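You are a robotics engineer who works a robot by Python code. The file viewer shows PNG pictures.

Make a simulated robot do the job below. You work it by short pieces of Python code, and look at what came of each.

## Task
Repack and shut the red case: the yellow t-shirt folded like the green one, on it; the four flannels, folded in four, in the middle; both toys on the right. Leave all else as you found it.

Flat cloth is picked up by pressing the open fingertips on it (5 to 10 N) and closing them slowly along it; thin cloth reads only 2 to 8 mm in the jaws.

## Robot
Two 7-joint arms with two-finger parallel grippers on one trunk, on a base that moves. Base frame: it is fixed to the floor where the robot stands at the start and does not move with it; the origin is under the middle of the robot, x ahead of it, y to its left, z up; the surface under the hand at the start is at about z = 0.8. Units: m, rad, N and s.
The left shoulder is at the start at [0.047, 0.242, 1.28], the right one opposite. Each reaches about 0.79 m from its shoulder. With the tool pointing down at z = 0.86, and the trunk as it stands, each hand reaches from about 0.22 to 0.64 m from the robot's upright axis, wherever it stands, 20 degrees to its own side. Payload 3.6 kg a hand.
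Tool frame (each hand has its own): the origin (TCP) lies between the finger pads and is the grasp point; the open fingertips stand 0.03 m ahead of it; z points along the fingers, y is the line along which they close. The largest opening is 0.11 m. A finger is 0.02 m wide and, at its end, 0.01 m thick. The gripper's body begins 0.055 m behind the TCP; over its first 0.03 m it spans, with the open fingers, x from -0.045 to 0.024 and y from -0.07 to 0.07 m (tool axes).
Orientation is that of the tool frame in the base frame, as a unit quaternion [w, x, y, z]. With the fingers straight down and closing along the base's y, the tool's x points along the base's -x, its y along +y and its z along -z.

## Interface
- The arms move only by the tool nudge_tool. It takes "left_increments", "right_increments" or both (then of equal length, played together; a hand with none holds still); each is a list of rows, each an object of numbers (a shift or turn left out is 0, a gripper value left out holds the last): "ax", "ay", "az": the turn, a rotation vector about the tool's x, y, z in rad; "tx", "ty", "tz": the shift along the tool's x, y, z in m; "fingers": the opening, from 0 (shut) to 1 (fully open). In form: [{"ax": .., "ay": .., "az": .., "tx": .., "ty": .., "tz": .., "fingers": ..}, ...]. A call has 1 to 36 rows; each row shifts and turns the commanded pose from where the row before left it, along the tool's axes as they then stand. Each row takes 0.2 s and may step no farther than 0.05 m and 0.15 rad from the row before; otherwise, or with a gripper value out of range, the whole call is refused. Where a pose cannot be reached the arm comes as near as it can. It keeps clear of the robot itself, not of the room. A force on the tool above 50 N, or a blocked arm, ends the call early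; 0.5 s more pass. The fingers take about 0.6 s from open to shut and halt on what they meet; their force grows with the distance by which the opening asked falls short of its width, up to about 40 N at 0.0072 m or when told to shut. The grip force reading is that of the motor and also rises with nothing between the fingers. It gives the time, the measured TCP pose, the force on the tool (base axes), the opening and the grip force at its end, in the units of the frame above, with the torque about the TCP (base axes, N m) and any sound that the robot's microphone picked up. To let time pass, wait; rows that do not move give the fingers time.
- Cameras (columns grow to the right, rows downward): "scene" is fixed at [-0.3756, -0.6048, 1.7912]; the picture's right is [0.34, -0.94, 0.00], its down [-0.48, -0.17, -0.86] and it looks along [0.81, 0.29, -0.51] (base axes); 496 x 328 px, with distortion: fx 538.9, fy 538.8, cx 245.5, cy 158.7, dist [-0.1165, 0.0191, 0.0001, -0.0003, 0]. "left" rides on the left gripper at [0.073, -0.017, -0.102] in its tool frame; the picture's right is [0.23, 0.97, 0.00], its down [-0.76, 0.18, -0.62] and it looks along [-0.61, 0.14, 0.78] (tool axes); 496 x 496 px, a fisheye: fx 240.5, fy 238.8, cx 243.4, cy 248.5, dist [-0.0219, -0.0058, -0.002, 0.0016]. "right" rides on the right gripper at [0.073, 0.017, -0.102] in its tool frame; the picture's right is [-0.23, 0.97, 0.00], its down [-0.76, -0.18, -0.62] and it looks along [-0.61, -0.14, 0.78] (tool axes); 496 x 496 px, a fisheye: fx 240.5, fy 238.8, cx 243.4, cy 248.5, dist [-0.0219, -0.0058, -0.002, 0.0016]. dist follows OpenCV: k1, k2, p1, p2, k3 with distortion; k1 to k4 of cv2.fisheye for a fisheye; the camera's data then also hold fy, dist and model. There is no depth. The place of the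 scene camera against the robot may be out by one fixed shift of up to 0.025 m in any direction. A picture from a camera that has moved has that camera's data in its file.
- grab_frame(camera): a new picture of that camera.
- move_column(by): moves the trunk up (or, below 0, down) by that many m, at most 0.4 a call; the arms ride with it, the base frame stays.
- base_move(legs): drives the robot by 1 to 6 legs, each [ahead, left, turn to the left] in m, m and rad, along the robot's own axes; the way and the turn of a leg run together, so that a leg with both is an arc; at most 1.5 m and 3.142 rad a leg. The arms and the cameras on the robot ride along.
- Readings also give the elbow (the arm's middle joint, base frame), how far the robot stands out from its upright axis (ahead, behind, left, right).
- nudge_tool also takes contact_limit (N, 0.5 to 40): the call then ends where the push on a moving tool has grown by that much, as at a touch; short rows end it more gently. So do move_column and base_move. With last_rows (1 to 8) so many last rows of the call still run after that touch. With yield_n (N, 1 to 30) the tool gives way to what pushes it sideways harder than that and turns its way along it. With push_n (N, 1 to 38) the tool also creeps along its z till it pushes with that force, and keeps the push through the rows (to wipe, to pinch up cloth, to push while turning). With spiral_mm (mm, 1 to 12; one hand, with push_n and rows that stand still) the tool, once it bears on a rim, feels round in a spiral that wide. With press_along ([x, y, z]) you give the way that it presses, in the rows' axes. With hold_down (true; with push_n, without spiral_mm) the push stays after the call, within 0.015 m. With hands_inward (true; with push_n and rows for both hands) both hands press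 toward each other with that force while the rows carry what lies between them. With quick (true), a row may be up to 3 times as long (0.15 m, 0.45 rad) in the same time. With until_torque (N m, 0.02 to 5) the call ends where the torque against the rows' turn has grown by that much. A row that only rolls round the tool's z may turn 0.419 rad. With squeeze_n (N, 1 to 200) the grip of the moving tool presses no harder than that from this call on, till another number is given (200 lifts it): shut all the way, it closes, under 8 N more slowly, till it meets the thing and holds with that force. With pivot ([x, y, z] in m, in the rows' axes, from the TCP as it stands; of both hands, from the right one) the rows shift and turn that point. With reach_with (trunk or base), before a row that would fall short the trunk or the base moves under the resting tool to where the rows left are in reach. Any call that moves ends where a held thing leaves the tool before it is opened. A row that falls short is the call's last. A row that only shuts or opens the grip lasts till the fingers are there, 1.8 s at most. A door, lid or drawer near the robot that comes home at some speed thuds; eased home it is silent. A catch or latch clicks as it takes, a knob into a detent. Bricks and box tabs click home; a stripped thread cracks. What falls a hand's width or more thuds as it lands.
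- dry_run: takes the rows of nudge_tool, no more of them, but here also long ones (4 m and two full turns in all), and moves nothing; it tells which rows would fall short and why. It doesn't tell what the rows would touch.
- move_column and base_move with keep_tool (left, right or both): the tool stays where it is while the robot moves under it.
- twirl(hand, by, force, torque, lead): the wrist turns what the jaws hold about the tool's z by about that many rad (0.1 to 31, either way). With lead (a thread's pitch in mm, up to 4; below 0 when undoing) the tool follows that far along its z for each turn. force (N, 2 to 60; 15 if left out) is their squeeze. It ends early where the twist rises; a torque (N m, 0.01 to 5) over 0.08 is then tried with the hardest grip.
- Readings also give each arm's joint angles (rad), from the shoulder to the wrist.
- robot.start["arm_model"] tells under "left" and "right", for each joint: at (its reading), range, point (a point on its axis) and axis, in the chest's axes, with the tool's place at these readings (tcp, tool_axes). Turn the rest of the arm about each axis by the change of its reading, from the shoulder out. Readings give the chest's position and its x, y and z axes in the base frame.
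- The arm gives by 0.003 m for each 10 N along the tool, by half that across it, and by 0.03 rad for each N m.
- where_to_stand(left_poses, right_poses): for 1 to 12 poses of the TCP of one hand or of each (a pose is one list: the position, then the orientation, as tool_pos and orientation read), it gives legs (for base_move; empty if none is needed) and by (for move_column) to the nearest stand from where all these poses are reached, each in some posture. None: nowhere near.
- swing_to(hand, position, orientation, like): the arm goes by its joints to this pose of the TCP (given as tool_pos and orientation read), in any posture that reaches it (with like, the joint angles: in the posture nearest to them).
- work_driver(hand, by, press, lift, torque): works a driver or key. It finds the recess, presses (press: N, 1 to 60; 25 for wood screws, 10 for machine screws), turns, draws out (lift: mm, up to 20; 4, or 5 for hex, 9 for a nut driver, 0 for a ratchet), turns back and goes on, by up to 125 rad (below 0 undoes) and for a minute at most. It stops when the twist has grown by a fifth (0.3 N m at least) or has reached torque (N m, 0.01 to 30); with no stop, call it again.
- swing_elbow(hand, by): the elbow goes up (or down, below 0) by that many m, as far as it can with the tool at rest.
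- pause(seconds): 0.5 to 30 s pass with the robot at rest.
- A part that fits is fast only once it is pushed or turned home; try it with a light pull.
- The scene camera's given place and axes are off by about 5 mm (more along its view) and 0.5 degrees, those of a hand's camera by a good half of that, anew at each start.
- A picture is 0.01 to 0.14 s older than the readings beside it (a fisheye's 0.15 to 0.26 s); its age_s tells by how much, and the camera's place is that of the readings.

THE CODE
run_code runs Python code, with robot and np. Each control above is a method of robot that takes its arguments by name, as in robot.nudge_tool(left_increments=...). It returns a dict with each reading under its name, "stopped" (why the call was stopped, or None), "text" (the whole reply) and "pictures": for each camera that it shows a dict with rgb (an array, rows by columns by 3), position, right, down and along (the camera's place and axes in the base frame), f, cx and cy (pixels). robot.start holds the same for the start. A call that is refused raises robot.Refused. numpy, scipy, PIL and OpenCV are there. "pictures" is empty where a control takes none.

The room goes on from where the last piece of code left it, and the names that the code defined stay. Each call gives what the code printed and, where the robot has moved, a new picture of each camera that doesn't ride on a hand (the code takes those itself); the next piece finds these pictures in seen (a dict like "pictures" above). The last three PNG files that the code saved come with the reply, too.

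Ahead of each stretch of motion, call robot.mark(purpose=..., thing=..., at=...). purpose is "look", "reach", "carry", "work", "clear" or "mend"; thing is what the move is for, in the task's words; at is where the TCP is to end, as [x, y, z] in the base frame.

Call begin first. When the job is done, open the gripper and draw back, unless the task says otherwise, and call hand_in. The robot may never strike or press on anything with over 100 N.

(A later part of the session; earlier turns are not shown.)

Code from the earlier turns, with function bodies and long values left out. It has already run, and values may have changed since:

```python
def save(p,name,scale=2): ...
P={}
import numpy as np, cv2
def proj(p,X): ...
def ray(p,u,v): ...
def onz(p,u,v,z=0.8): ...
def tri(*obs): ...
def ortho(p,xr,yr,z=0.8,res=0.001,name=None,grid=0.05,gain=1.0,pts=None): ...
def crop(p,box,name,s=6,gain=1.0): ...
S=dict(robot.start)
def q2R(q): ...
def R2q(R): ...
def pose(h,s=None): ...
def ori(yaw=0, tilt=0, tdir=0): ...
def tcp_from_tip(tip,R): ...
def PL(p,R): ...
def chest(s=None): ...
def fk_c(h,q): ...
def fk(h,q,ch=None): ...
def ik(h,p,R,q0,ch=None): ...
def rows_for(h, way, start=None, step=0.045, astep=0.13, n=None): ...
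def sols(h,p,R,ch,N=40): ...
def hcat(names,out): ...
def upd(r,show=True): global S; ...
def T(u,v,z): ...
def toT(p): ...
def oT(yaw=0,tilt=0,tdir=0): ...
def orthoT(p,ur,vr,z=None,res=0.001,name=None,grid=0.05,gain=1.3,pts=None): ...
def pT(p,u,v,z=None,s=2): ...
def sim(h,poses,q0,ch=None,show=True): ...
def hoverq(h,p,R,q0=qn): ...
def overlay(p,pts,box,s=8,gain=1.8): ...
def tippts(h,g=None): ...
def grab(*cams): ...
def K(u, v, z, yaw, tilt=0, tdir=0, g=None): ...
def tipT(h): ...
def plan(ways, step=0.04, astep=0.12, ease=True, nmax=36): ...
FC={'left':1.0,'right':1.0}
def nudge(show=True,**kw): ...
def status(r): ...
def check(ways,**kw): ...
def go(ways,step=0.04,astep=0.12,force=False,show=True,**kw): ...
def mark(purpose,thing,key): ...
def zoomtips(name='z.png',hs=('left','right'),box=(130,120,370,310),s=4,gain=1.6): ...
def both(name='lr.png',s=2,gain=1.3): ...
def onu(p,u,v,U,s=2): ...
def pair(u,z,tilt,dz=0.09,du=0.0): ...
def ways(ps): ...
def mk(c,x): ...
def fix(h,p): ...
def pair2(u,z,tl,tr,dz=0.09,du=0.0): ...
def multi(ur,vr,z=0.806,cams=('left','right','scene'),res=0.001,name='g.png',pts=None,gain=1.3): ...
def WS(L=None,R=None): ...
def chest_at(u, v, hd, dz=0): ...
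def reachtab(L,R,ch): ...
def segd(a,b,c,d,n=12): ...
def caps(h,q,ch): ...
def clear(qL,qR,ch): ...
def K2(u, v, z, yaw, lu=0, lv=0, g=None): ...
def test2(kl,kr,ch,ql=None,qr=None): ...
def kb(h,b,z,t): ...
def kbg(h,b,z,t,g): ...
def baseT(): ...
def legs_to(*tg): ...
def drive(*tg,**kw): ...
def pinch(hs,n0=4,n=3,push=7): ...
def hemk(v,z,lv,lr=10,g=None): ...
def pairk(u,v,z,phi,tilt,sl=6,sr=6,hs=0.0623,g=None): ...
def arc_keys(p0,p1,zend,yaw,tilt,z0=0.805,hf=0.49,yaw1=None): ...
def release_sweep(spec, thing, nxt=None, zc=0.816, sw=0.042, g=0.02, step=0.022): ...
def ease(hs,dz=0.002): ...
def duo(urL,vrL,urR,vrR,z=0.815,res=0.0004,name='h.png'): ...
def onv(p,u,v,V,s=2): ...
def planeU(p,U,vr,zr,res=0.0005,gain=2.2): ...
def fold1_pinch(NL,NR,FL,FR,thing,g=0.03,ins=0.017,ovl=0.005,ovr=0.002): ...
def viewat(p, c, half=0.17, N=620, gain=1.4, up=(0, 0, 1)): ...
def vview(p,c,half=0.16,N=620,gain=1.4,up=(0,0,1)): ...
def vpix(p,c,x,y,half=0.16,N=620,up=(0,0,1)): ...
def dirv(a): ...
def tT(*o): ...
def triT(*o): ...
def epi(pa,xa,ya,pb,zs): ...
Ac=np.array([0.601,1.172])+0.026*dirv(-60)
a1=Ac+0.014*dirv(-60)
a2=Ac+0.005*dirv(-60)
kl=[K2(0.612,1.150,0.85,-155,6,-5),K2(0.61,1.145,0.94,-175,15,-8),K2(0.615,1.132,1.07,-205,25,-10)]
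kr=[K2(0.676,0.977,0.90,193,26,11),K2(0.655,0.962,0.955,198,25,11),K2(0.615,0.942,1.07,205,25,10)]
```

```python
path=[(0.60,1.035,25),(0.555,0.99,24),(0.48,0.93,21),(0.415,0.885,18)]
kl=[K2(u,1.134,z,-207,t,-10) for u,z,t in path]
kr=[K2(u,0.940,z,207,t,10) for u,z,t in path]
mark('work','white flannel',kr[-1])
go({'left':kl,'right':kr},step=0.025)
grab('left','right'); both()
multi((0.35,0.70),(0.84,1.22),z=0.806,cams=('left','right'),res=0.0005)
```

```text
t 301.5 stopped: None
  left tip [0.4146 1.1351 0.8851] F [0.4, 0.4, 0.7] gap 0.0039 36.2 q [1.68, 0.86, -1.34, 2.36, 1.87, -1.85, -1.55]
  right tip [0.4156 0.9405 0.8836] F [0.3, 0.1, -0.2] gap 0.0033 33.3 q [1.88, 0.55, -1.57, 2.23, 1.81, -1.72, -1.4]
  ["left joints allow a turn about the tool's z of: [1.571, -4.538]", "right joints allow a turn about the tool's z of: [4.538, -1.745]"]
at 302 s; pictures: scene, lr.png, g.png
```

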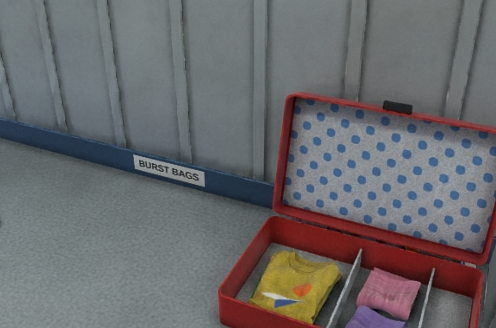

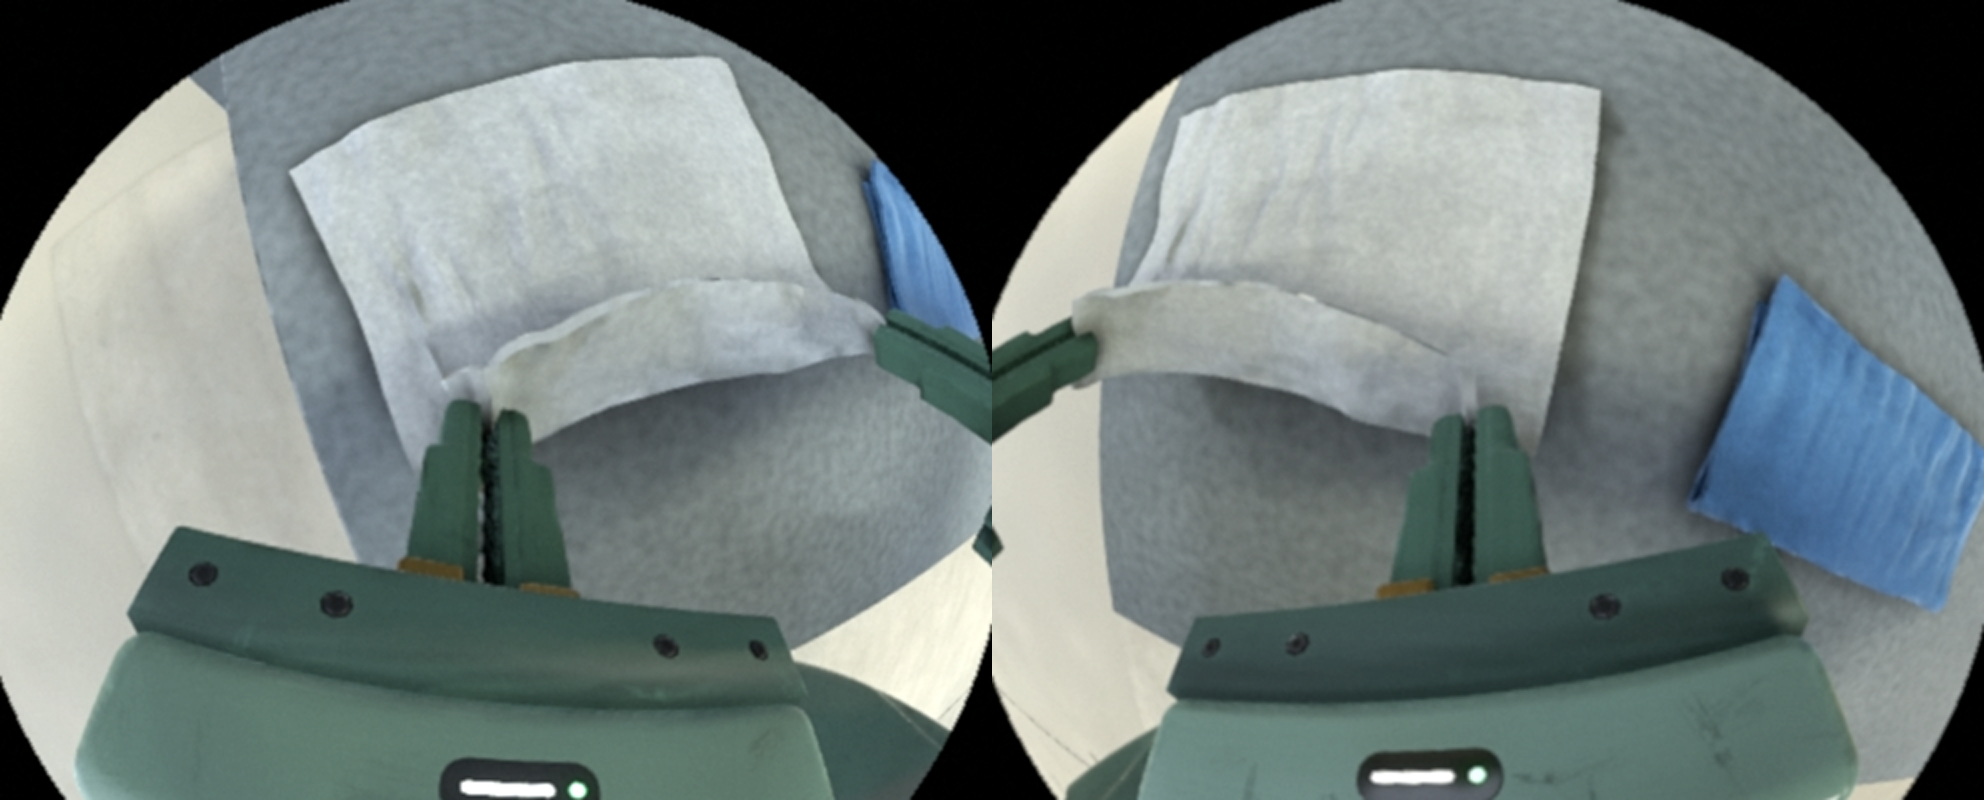

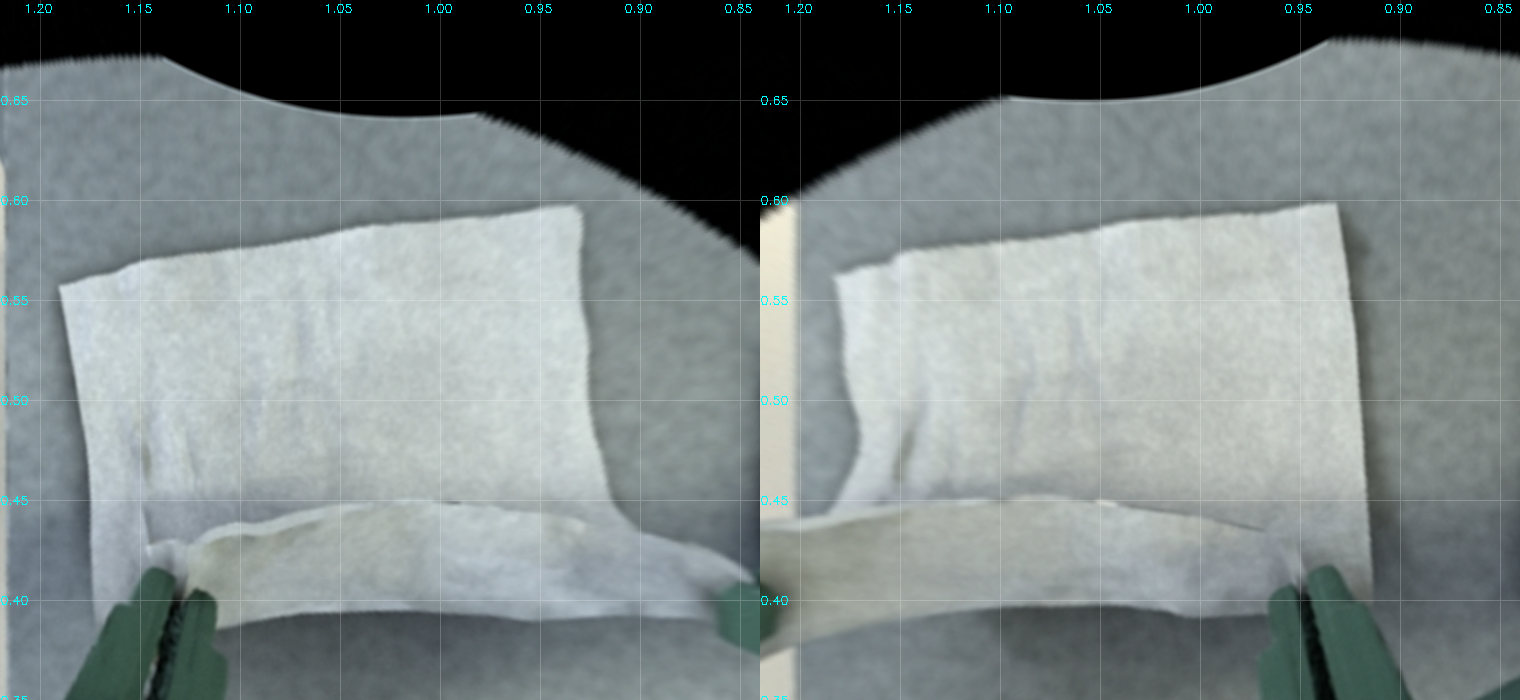

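```python
F0=np.array([0.449,1.040]); ex=dirv(9)
def pr(x,h,phi,yl,yr,lu,lv,sp=0.0975,g=None):
    c=F0+x*ex; e=dirv(90+phi)
    a=c+sp*e; b=c-sp*e
    return K2(a[0],a[1],0.805+h,yl,lu,-lv,g=g),K2(b[0],b[1],0.805+h,yr,lu,lv,g=g)
ks=[pr(0.0,0.098,6,-208,212,18,8),pr(0.048,0.090,10,-210,216,19,5),pr(0.085,0.058,12,-213,218,20,2),pr(0.105,0.020,12,-215,219,21,0,sp=0.098)]
W=ways(ks)
mark('work','white flannel',ks[-1][1])
go(W,step=0.022)
grab('left','right'); both()
multi((0.35,0.70),(0.84,1.22),z=0.808,cams=('left','right'),res=0.0005)
```

```text
t 304.3 stopped: None
  left tip [0.5324 1.1519 0.8254] F [0.2, -0.2, 0.6] gap 0.0039 36.4 q [1.56, 0.68, -1.37, 1.92, 1.62, -1.85, -1.96]
  right tip [0.5729 0.9606 0.8253] F [-0.1, 0.1, -0.1] gap 0.0033 32.7 q [1.72, 0.27, -1.57, 1.52, 1.64, -1.71, -2.02]
  ["left joints allow a turn about the tool's z of: [1.047, -4.887]", "right joints allow a turn about the tool's z of: [5.061, -0.873]"]
at 304 s; pictures: scene, lr.png, g.png
```

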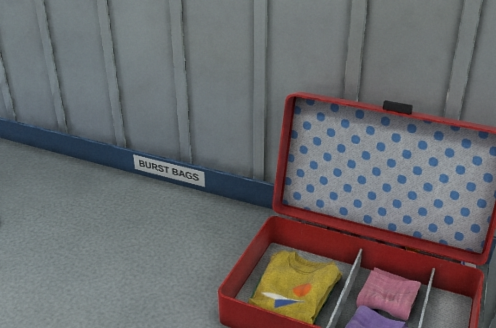

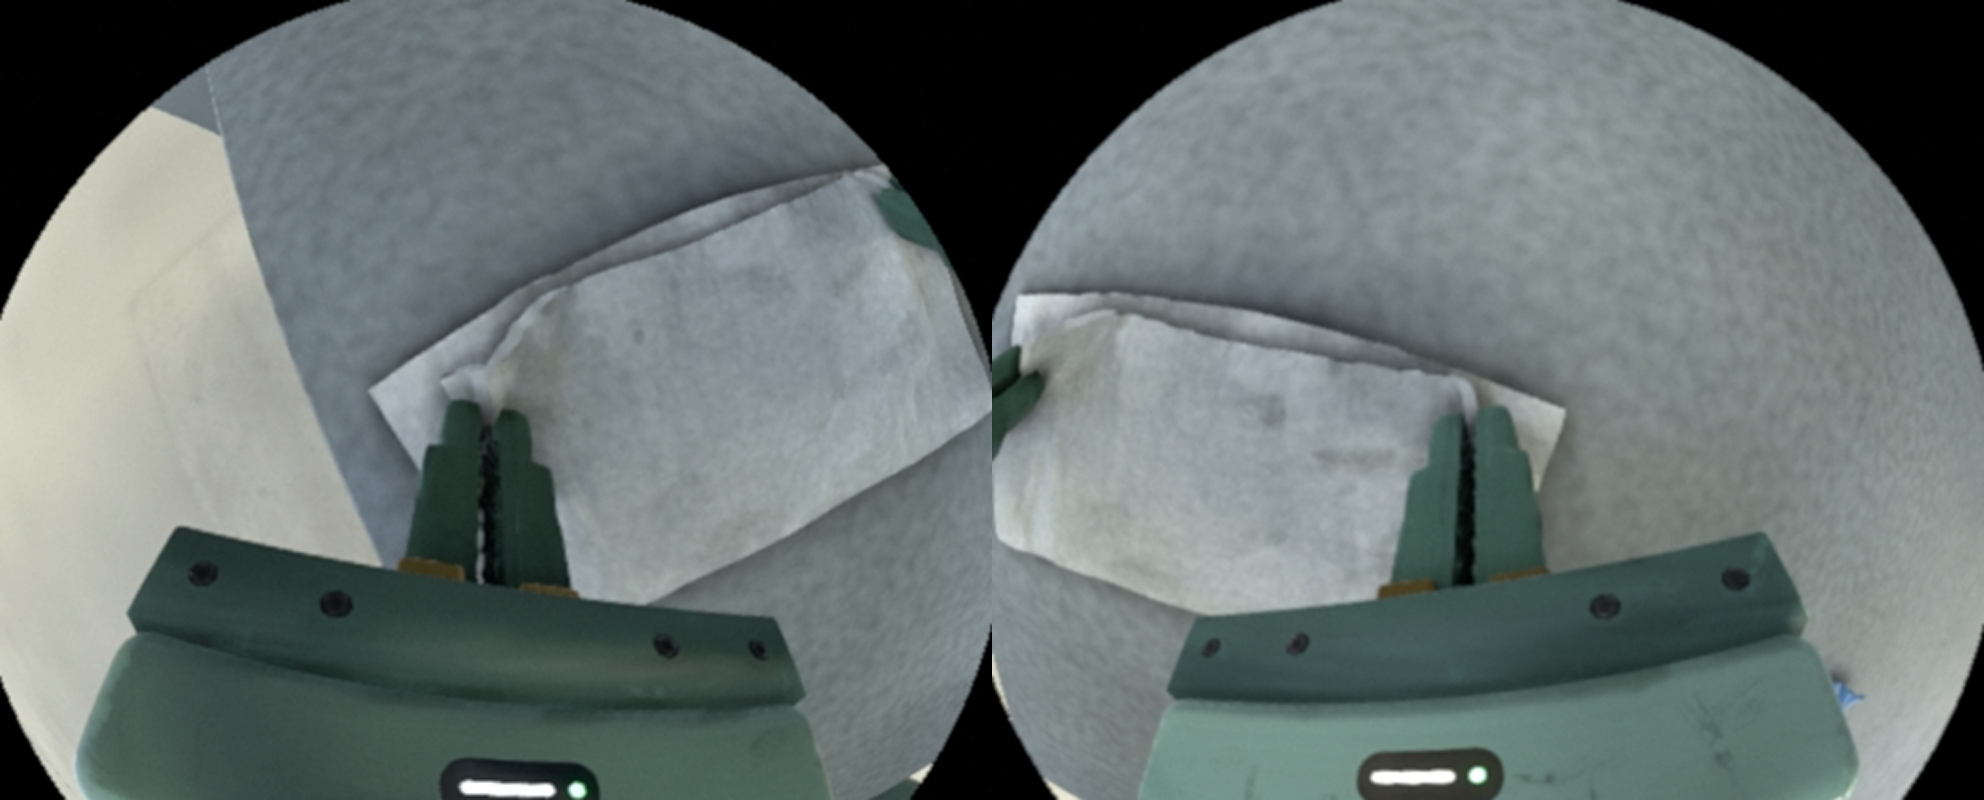

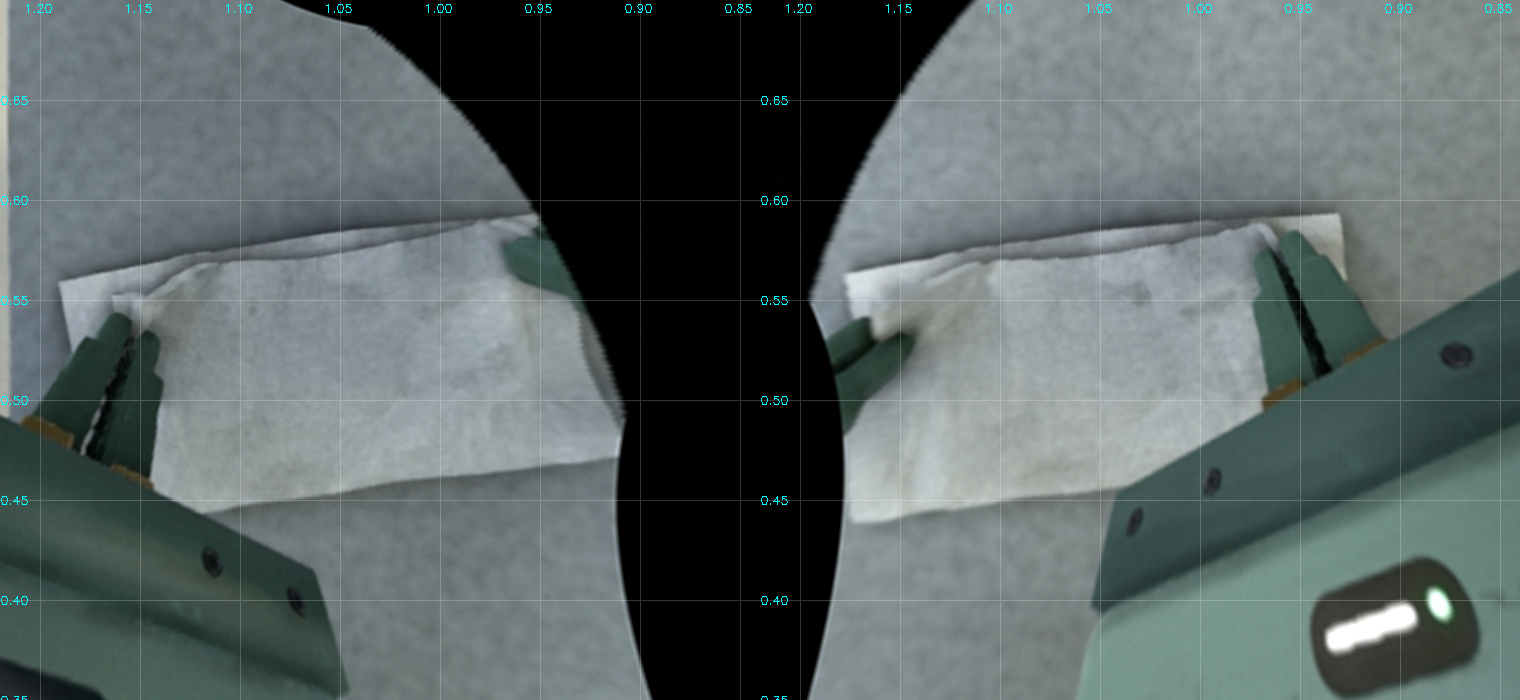

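```python
pl=np.array([0.5324,1.152])+0.005*ex+0.001*dirv(99); prr=np.array([0.573,0.9606])+0.004*ex-0.001*dirv(99)
go({'left':[K2(pl[0],pl[1],0.818,-215,21,0)],'right':[K2(prr[0],prr[1],0.818,219,21,0)]},step=0.012,show=False)
dl,dr=dirv(56),dirv(-52)
def sw(p,d,s,z,yaw,lu,lv,g): q=p+s*d; return K2(q[0],q[1],z,yaw,lu,lv,g=g)
kl=[sw(pl,dl,0.021,0.8175,-215,21,0,0.02),sw(pl,dl,0.042,0.819,-215,21,0,0.02),sw(pl,dl,0.052,0.845,-212,20,0,0.024)]
kr=[sw(prr,dr,0.021,0.8175,219,21,0,0.02),sw(prr,dr,0.042,0.819,219,21,0,0.02),sw(prr,dr,0.052,0.845,215,20,0,0.024)]
kl2=[K2(0.535,1.185,0.885,-190,8,-4,g=0.035),K(0.50,1.168,0.885,-171,8,-81,g=0.04)]
kr2=[K2(0.53,0.75,0.90,195,8,4,g=0.035),K(0.447,0.580,0.885,177,8,87,g=0.04)]
check({'left':kl+kl2,'right':kr+kr2},step=0.03)
mark('clear','white flannel',kl[-1])
nudge(left_increments=[{'fingers':0.09},{'fingers':0.127},{'fingers':0.18}],right_increments=[{'fingers':0.09},{'fingers':0.127},{'fingers':0.18}],show=False)
go({'left':kl,'right':kr},step=0.02,show=False)
mark('reach','blue flannel',kr2[-1])
go({'left':kl2,'right':kr2},step=0.04)
grab('left','right'); both()
duo((0.38,0.65),(0.86,1.22),(0.33,0.60),(0.52,0.88),z=0.808,res=0.0004)
```

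```text
17 rows: every row is in reach
t 325.8 stopped: None
  left tip [0.5003 1.1679 0.8851] F [0.1, 0.4, 0.3] gap 0.0396 0.1 q [1.78, 0.75, -1.42, 1.78, 2.22, -1.9, -1.35]
  right tip [0.4462 0.5809 0.8833] F [0.3, -0.2, 0.0] gap 0.0393 0.1 q [1.81, 1.32, -1.47, 1.76, 2.33, -1.93, -2.03]
  ["left joints allow a turn about the tool's z of: [2.269, -4.887]", "right joints allow a turn about the tool's z of: [5.236, -1.047]"]
at 326 s; pictures: scene, lr.png, h.png
```

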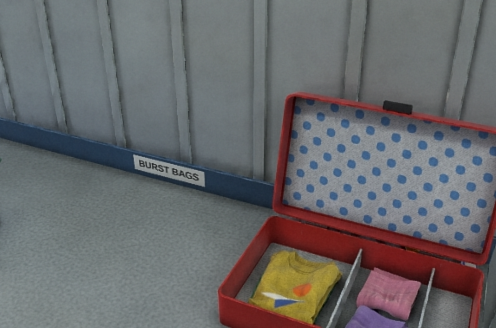

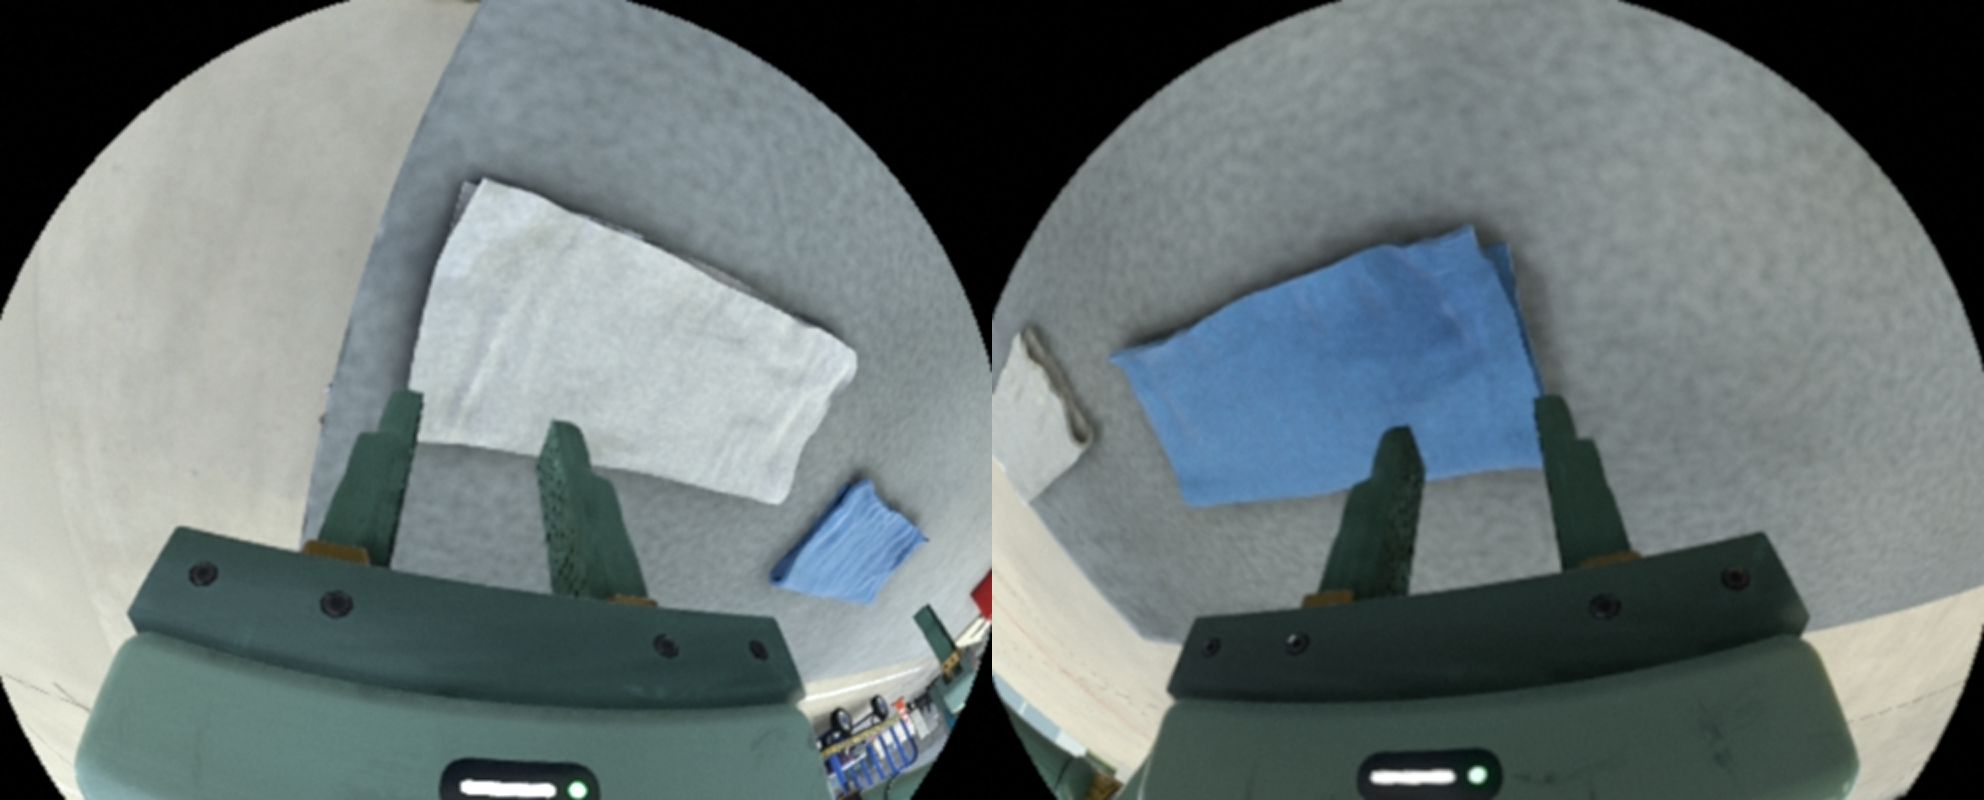

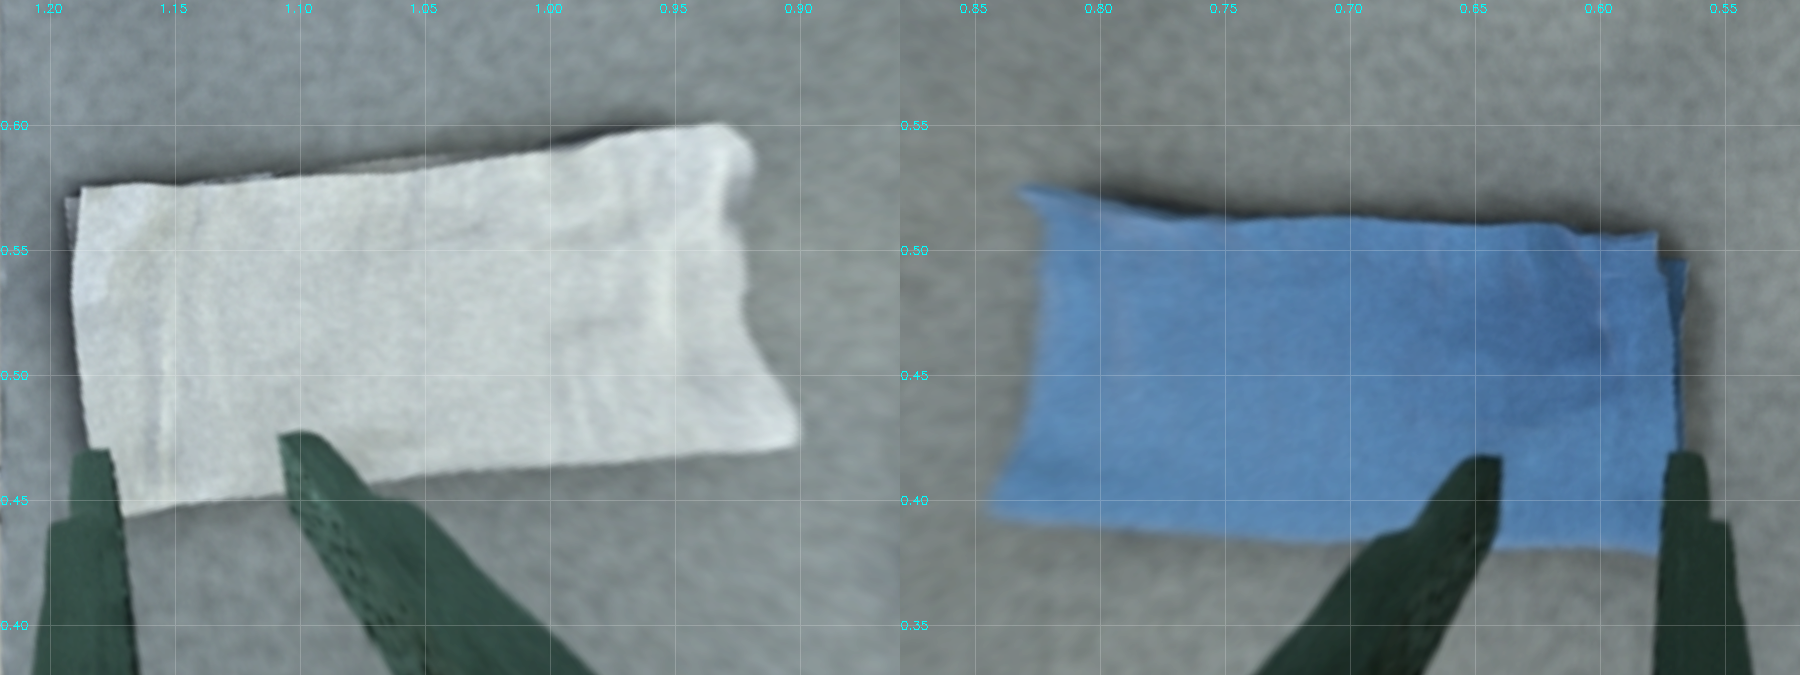

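```python
gl=np.array([0.510,1.1685]); gr=np.array([0.444,0.586])
kl=[K(gl[0],gl[1],0.835,-173,8,-83,g=0.04),K(gl[0],gl[1],0.8105,-173,8,-83,g=0.04)]
kr=[K(gr[0],gr[1],0.835,177,8,87,g=0.04),K(gr[0],gr[1],0.8095,177,8,87,g=0.04)]
mark('reach','white and blue flannels',kl[-1])
go({'left':kl,'right':kr},step=0.03)
robot.mark(purpose='work',thing='white and blue flannels',at=list(map(float,S['left_tool_pos'])))
pinch(['left','right'],n0=3,n=5,push=6)
grab('left','right'); zoomtips(); both()
duo((0.38,0.65),(0.86,1.22),(0.33,0.60),(0.52,0.88),z=0.808,res=0.0004)
```

```text
t 327.1 stopped: None
  left tip [0.5095 1.168  0.8115] F [0.5, 0.7, 3.2] gap 0.0396 0.0 q [1.6, 0.72, -1.41, 1.7, 2.03, -1.79, -1.5]
  right tip [0.4431 0.5856 0.8094] F [0.3, -0.1, 0.2] gap 0.0393 0.1 q [1.69, 1.31, -1.55, 1.76, 2.14, -1.67, -2.15]
  ["left joints allow a turn about the tool's z of: [1.571, -5.061]", "right joints allow a turn about the tool's z of: [5.236, -0.873]"]
t 334.9 stopped: None
  left tip [0.5091 1.1683 0.8098] F [-0.8, 0.9, 5.0] gap 0.0063 5.3 q [1.6, 0.72, -1.41, 1.7, 2.02, -1.79, -1.5]
  right tip [0.4438 0.588  0.8082] F [0.9, -0.1, 6.2] gap 0.0084 29.2 q [1.68, 1.31, -1.55, 1.77, 2.13, -1.66, -2.16]
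  ["left joints allow a turn about the tool's z of: [1.571, -5.061]", "right joints allow a turn about the tool's z of: [5.236, -0.873]"]
at 335 s; pictures: scene, z.png, lr.png, h.png
```

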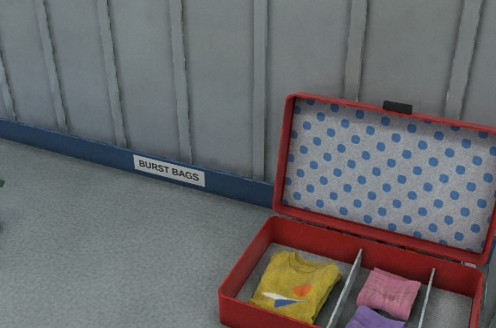

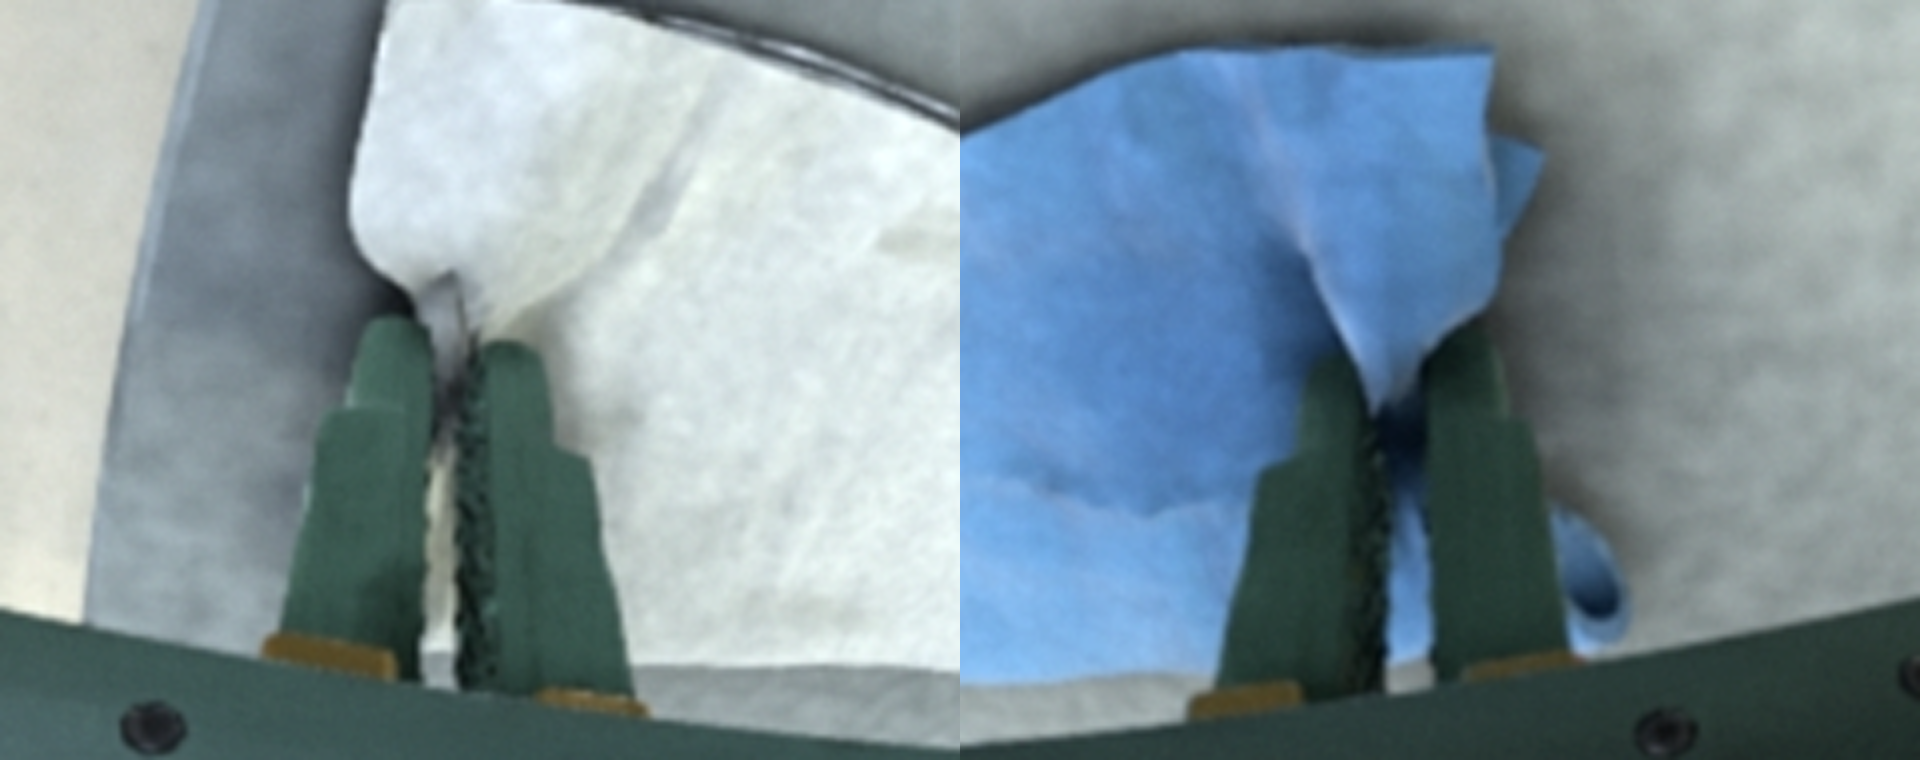

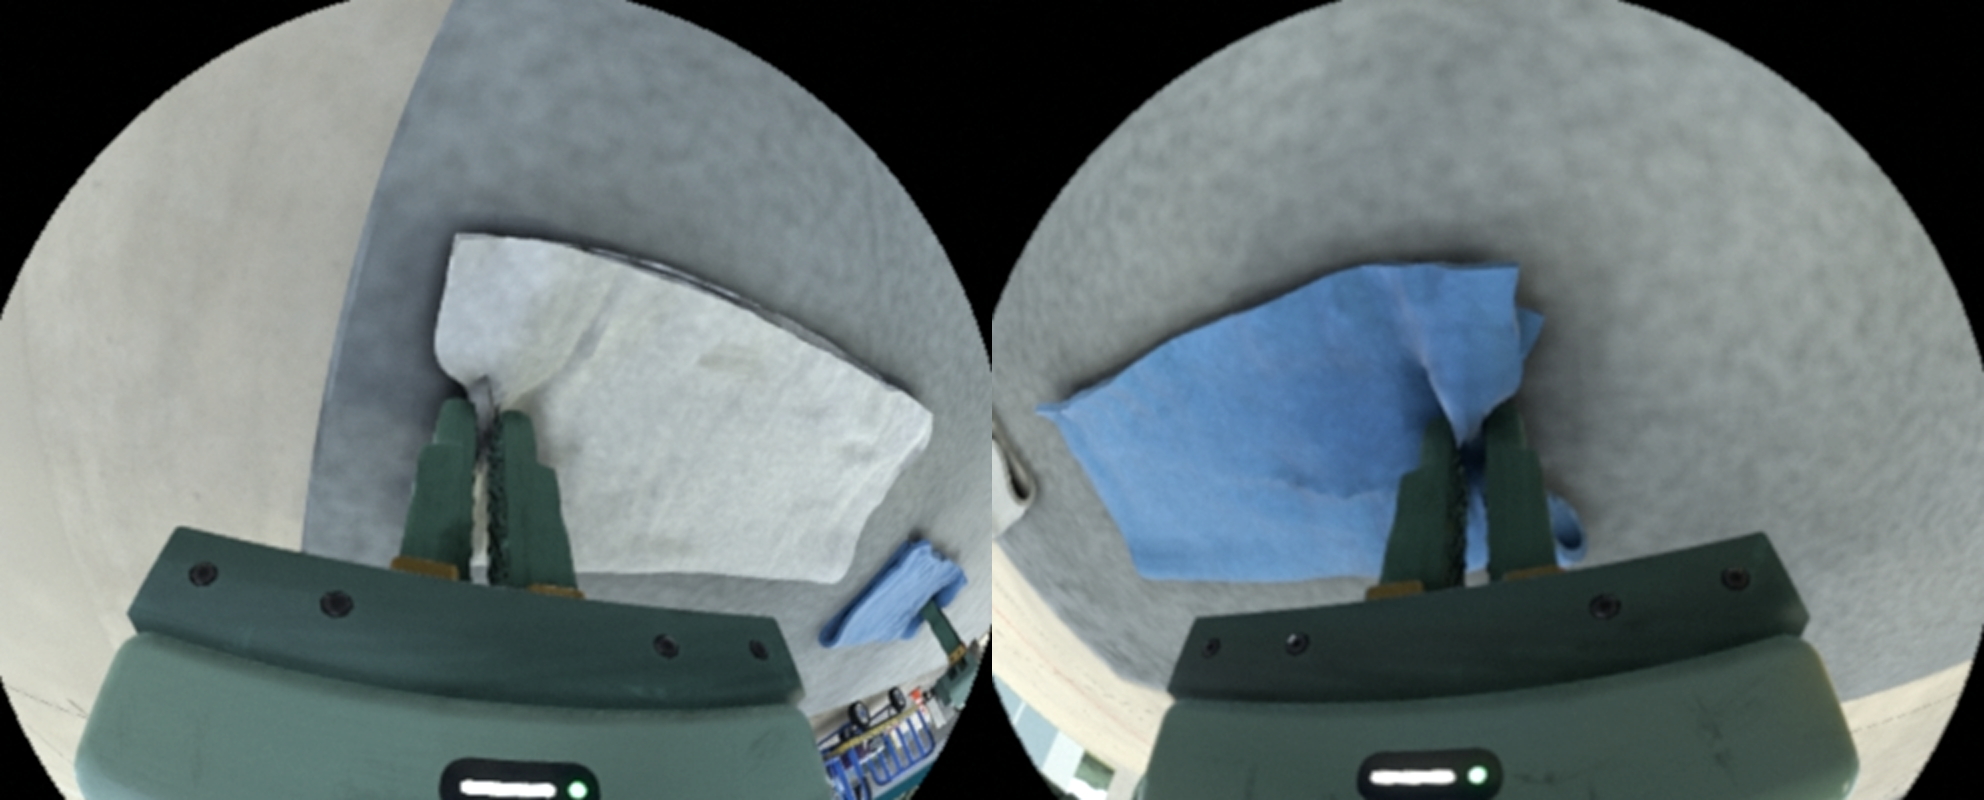

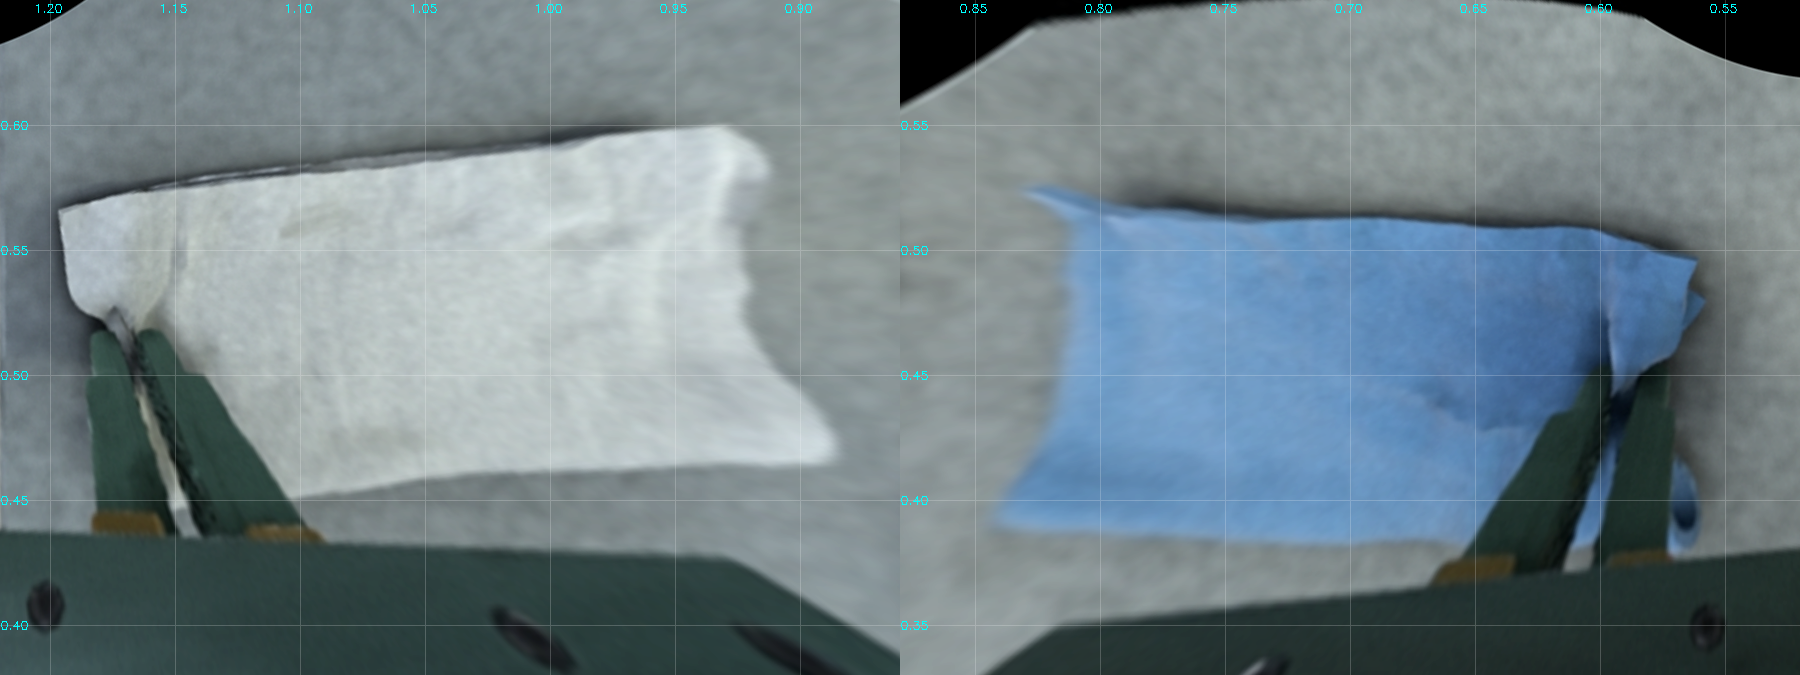

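```python
print(S['text'])
r=robot.pause(seconds=0.5); upd(r)
print(r['left_finger_gap'],r['left_gripper_force'],r['right_finger_gap'],r['right_gripper_force'],r['left_contact_force'])
grab('left','right'); zoomtips()
```

```text
time_s: 334.9
left_tool_pos: [0.5985, 1.1293, 0.8395]
left_orientation: [0.07, 0.997, 0.02, 0.0]
left_contact_force: [-0.8, 0.9, 5.0]
left_mean force: [-0.46, 0.88, 5.61]
left_wrist_torque: [-0.09, -0.01, -0.02]
left_finger_gap: 0.0063
left_gripper_force: 5.3
left_joint angles: [1.6, 0.724, -1.407, 1.705, 2.023, -1.787, -1.496]
left_elbow: [0.4301, 1.3912, 1.0229]
right_tool_pos: [0.4875, 0.5475, 0.8379]
right_orientation: [-0.07, 0.995, -0.066, 0.008]
right_contact_force: [0.9, -0.1, 6.2]
right_mean force: [0.81, 0.04, 5.85]
right_wrist_torque: [0.11, -0.01, 0.03]
right_finger_gap: 0.0084
right_gripper_force: 29.2
right_joint angles: [1.677, 1.314, -1.546, 1.77, 2.129, -1.656, -2.159]
right_elbow: [0.2059, 0.444, 1.0609]
left joints allow a turn about the tool's z of: [1.571, -5.061]
right joints allow a turn about the tool's z of: [5.236, -0.873]
trunk travel left (down, up): [-0.194, 0.569]
robot x, y, heading: [0.0314, 0.9952, -0.084]
stands out: [0.64, 0.31, 0.5, 0.6]
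chest position: [0.1273, 0.9892, 1.0815]
chest axes: [[0.9626, -0.0845, -0.2574], [0.0874, 0.9962, -0.0002], [0.2564, -0.0223, 0.9663]]
t 335.4 stopped: None
left [0.5985, 1.1292, 0.8395] F [-0.6, 0.8, 4.9] gap 0.0063 5.7 q [1.6, 0.724, -1.407, 1.705, 2.023, -1.785, -1.496]
right [0.4875, 0.5475, 0.8379] F [0.9, -0.1, 6.1] gap 0.0084 28.5 q [1.677, 1.314, -1.546, 1.77, 2.129, -1.656, -2.159]
0.0063 5.7 0.0084 28.5 [-0.6, 0.8, 4.9]
at 335 s; pictures: scene, z.png
```

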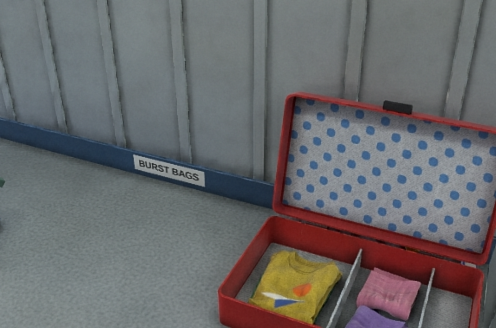

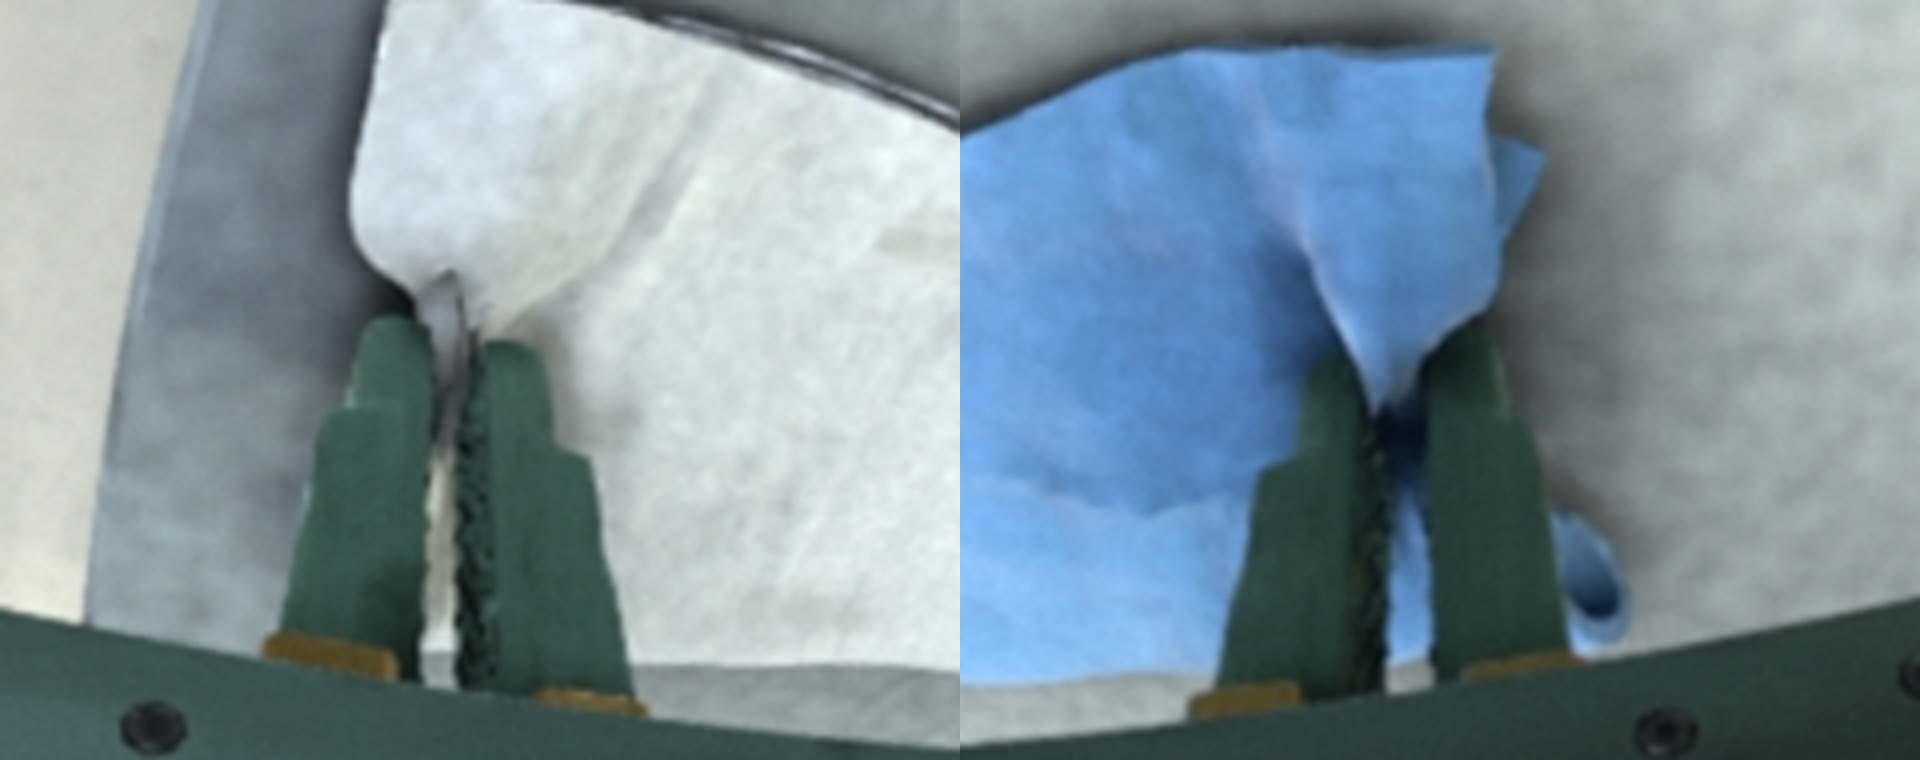

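```python
print(FC)
nudge(left_increments=[{'fingers':0.0}])
grab('left'); crop(P['left'],(190,140,310,260),'c1.png',s=8,gain=1.4)
```

```text
{'left': 0.0, 'right': 0.0}
t 335.6 stopped: None
  left tip [0.5091 1.1682 0.8098] F [-0.6, 0.9, 5.0] gap 0.0063 5.0 q [1.6, 0.72, -1.41, 1.7, 2.02, -1.78, -1.5]
  right tip [0.4438 0.588  0.8082] F [1.0, 0.0, 6.2] gap 0.0084 29.4 q [1.68, 1.31, -1.55, 1.77, 2.13, -1.66, -2.16]
  ["left joints allow a turn about the tool's z of: [1.571, -5.061]"]
at 336 s; pictures: scene, c1.png
```

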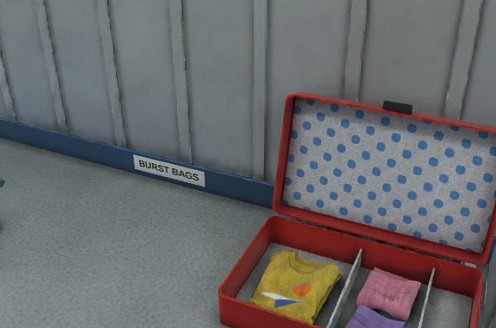

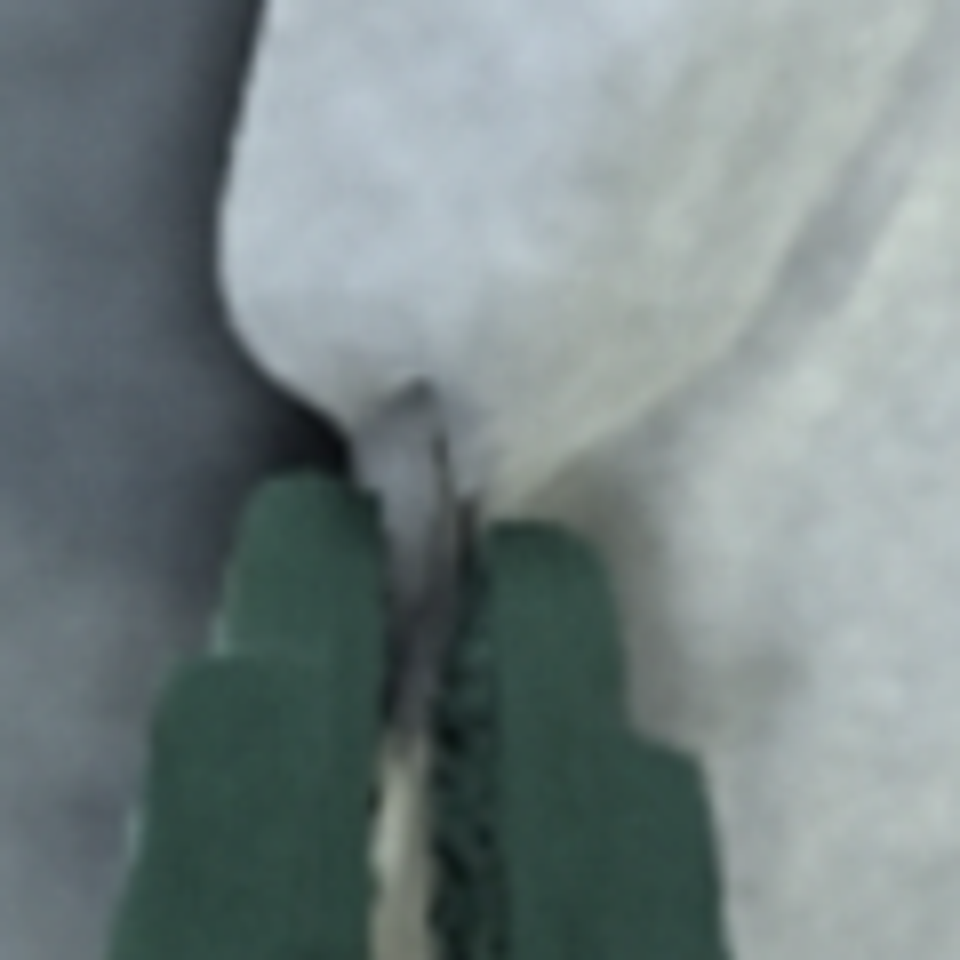

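```python
aL=arc_keys((0.509,1.168),(0.531,0.958),0.835,-173,18,z0=0.81)
aR=arc_keys((0.444,0.588),(0.454,0.779),0.835,177,24,z0=0.81)
check({'left':aL,'right':aR},step=0.03)
mark('work','white and blue flannels',aL[-1])
go({'left':aL[:2],'right':aR[:2]},step=0.025)
grab('left','right'); both()
```

```text
12 rows: left hand would fall short: row 12 (row 12: the arm would meet the other arm; short by 0.014 m and 0.017 rad; another posture of the arm reaches the last pose; with reach_with the robot looks for a place from which the rows are in reach)
right hand would fall short: row 11 (row 11: the arm would meet the other arm; short by 0.007 m and 0.0 rad; another posture of the arm reaches the last pose; with reach_with the robot looks for a place from which the rows are in reach)
t 337.5 stopped: None
  left tip [0.5156 1.115  0.8943] F [0.3, 0.5, 0.4] gap 0.0039 39.9 q [1.92, 0.44, -1.57, 1.55, 2.33, -2.1, -1.18]
  right tip [0.4467 0.6347 0.8848] F [0.1, -0.1, -0.1] gap 0.0072 24.5 q [1.92, 1.13, -1.6, 1.91, 2.27, -2.12, -1.6]
  ["left joints allow a turn about the tool's z of: [2.269, -4.887]", "right joints allow a turn about the tool's z of: [4.887, -1.92]"]
at 338 s; pictures: scene, lr.png
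```

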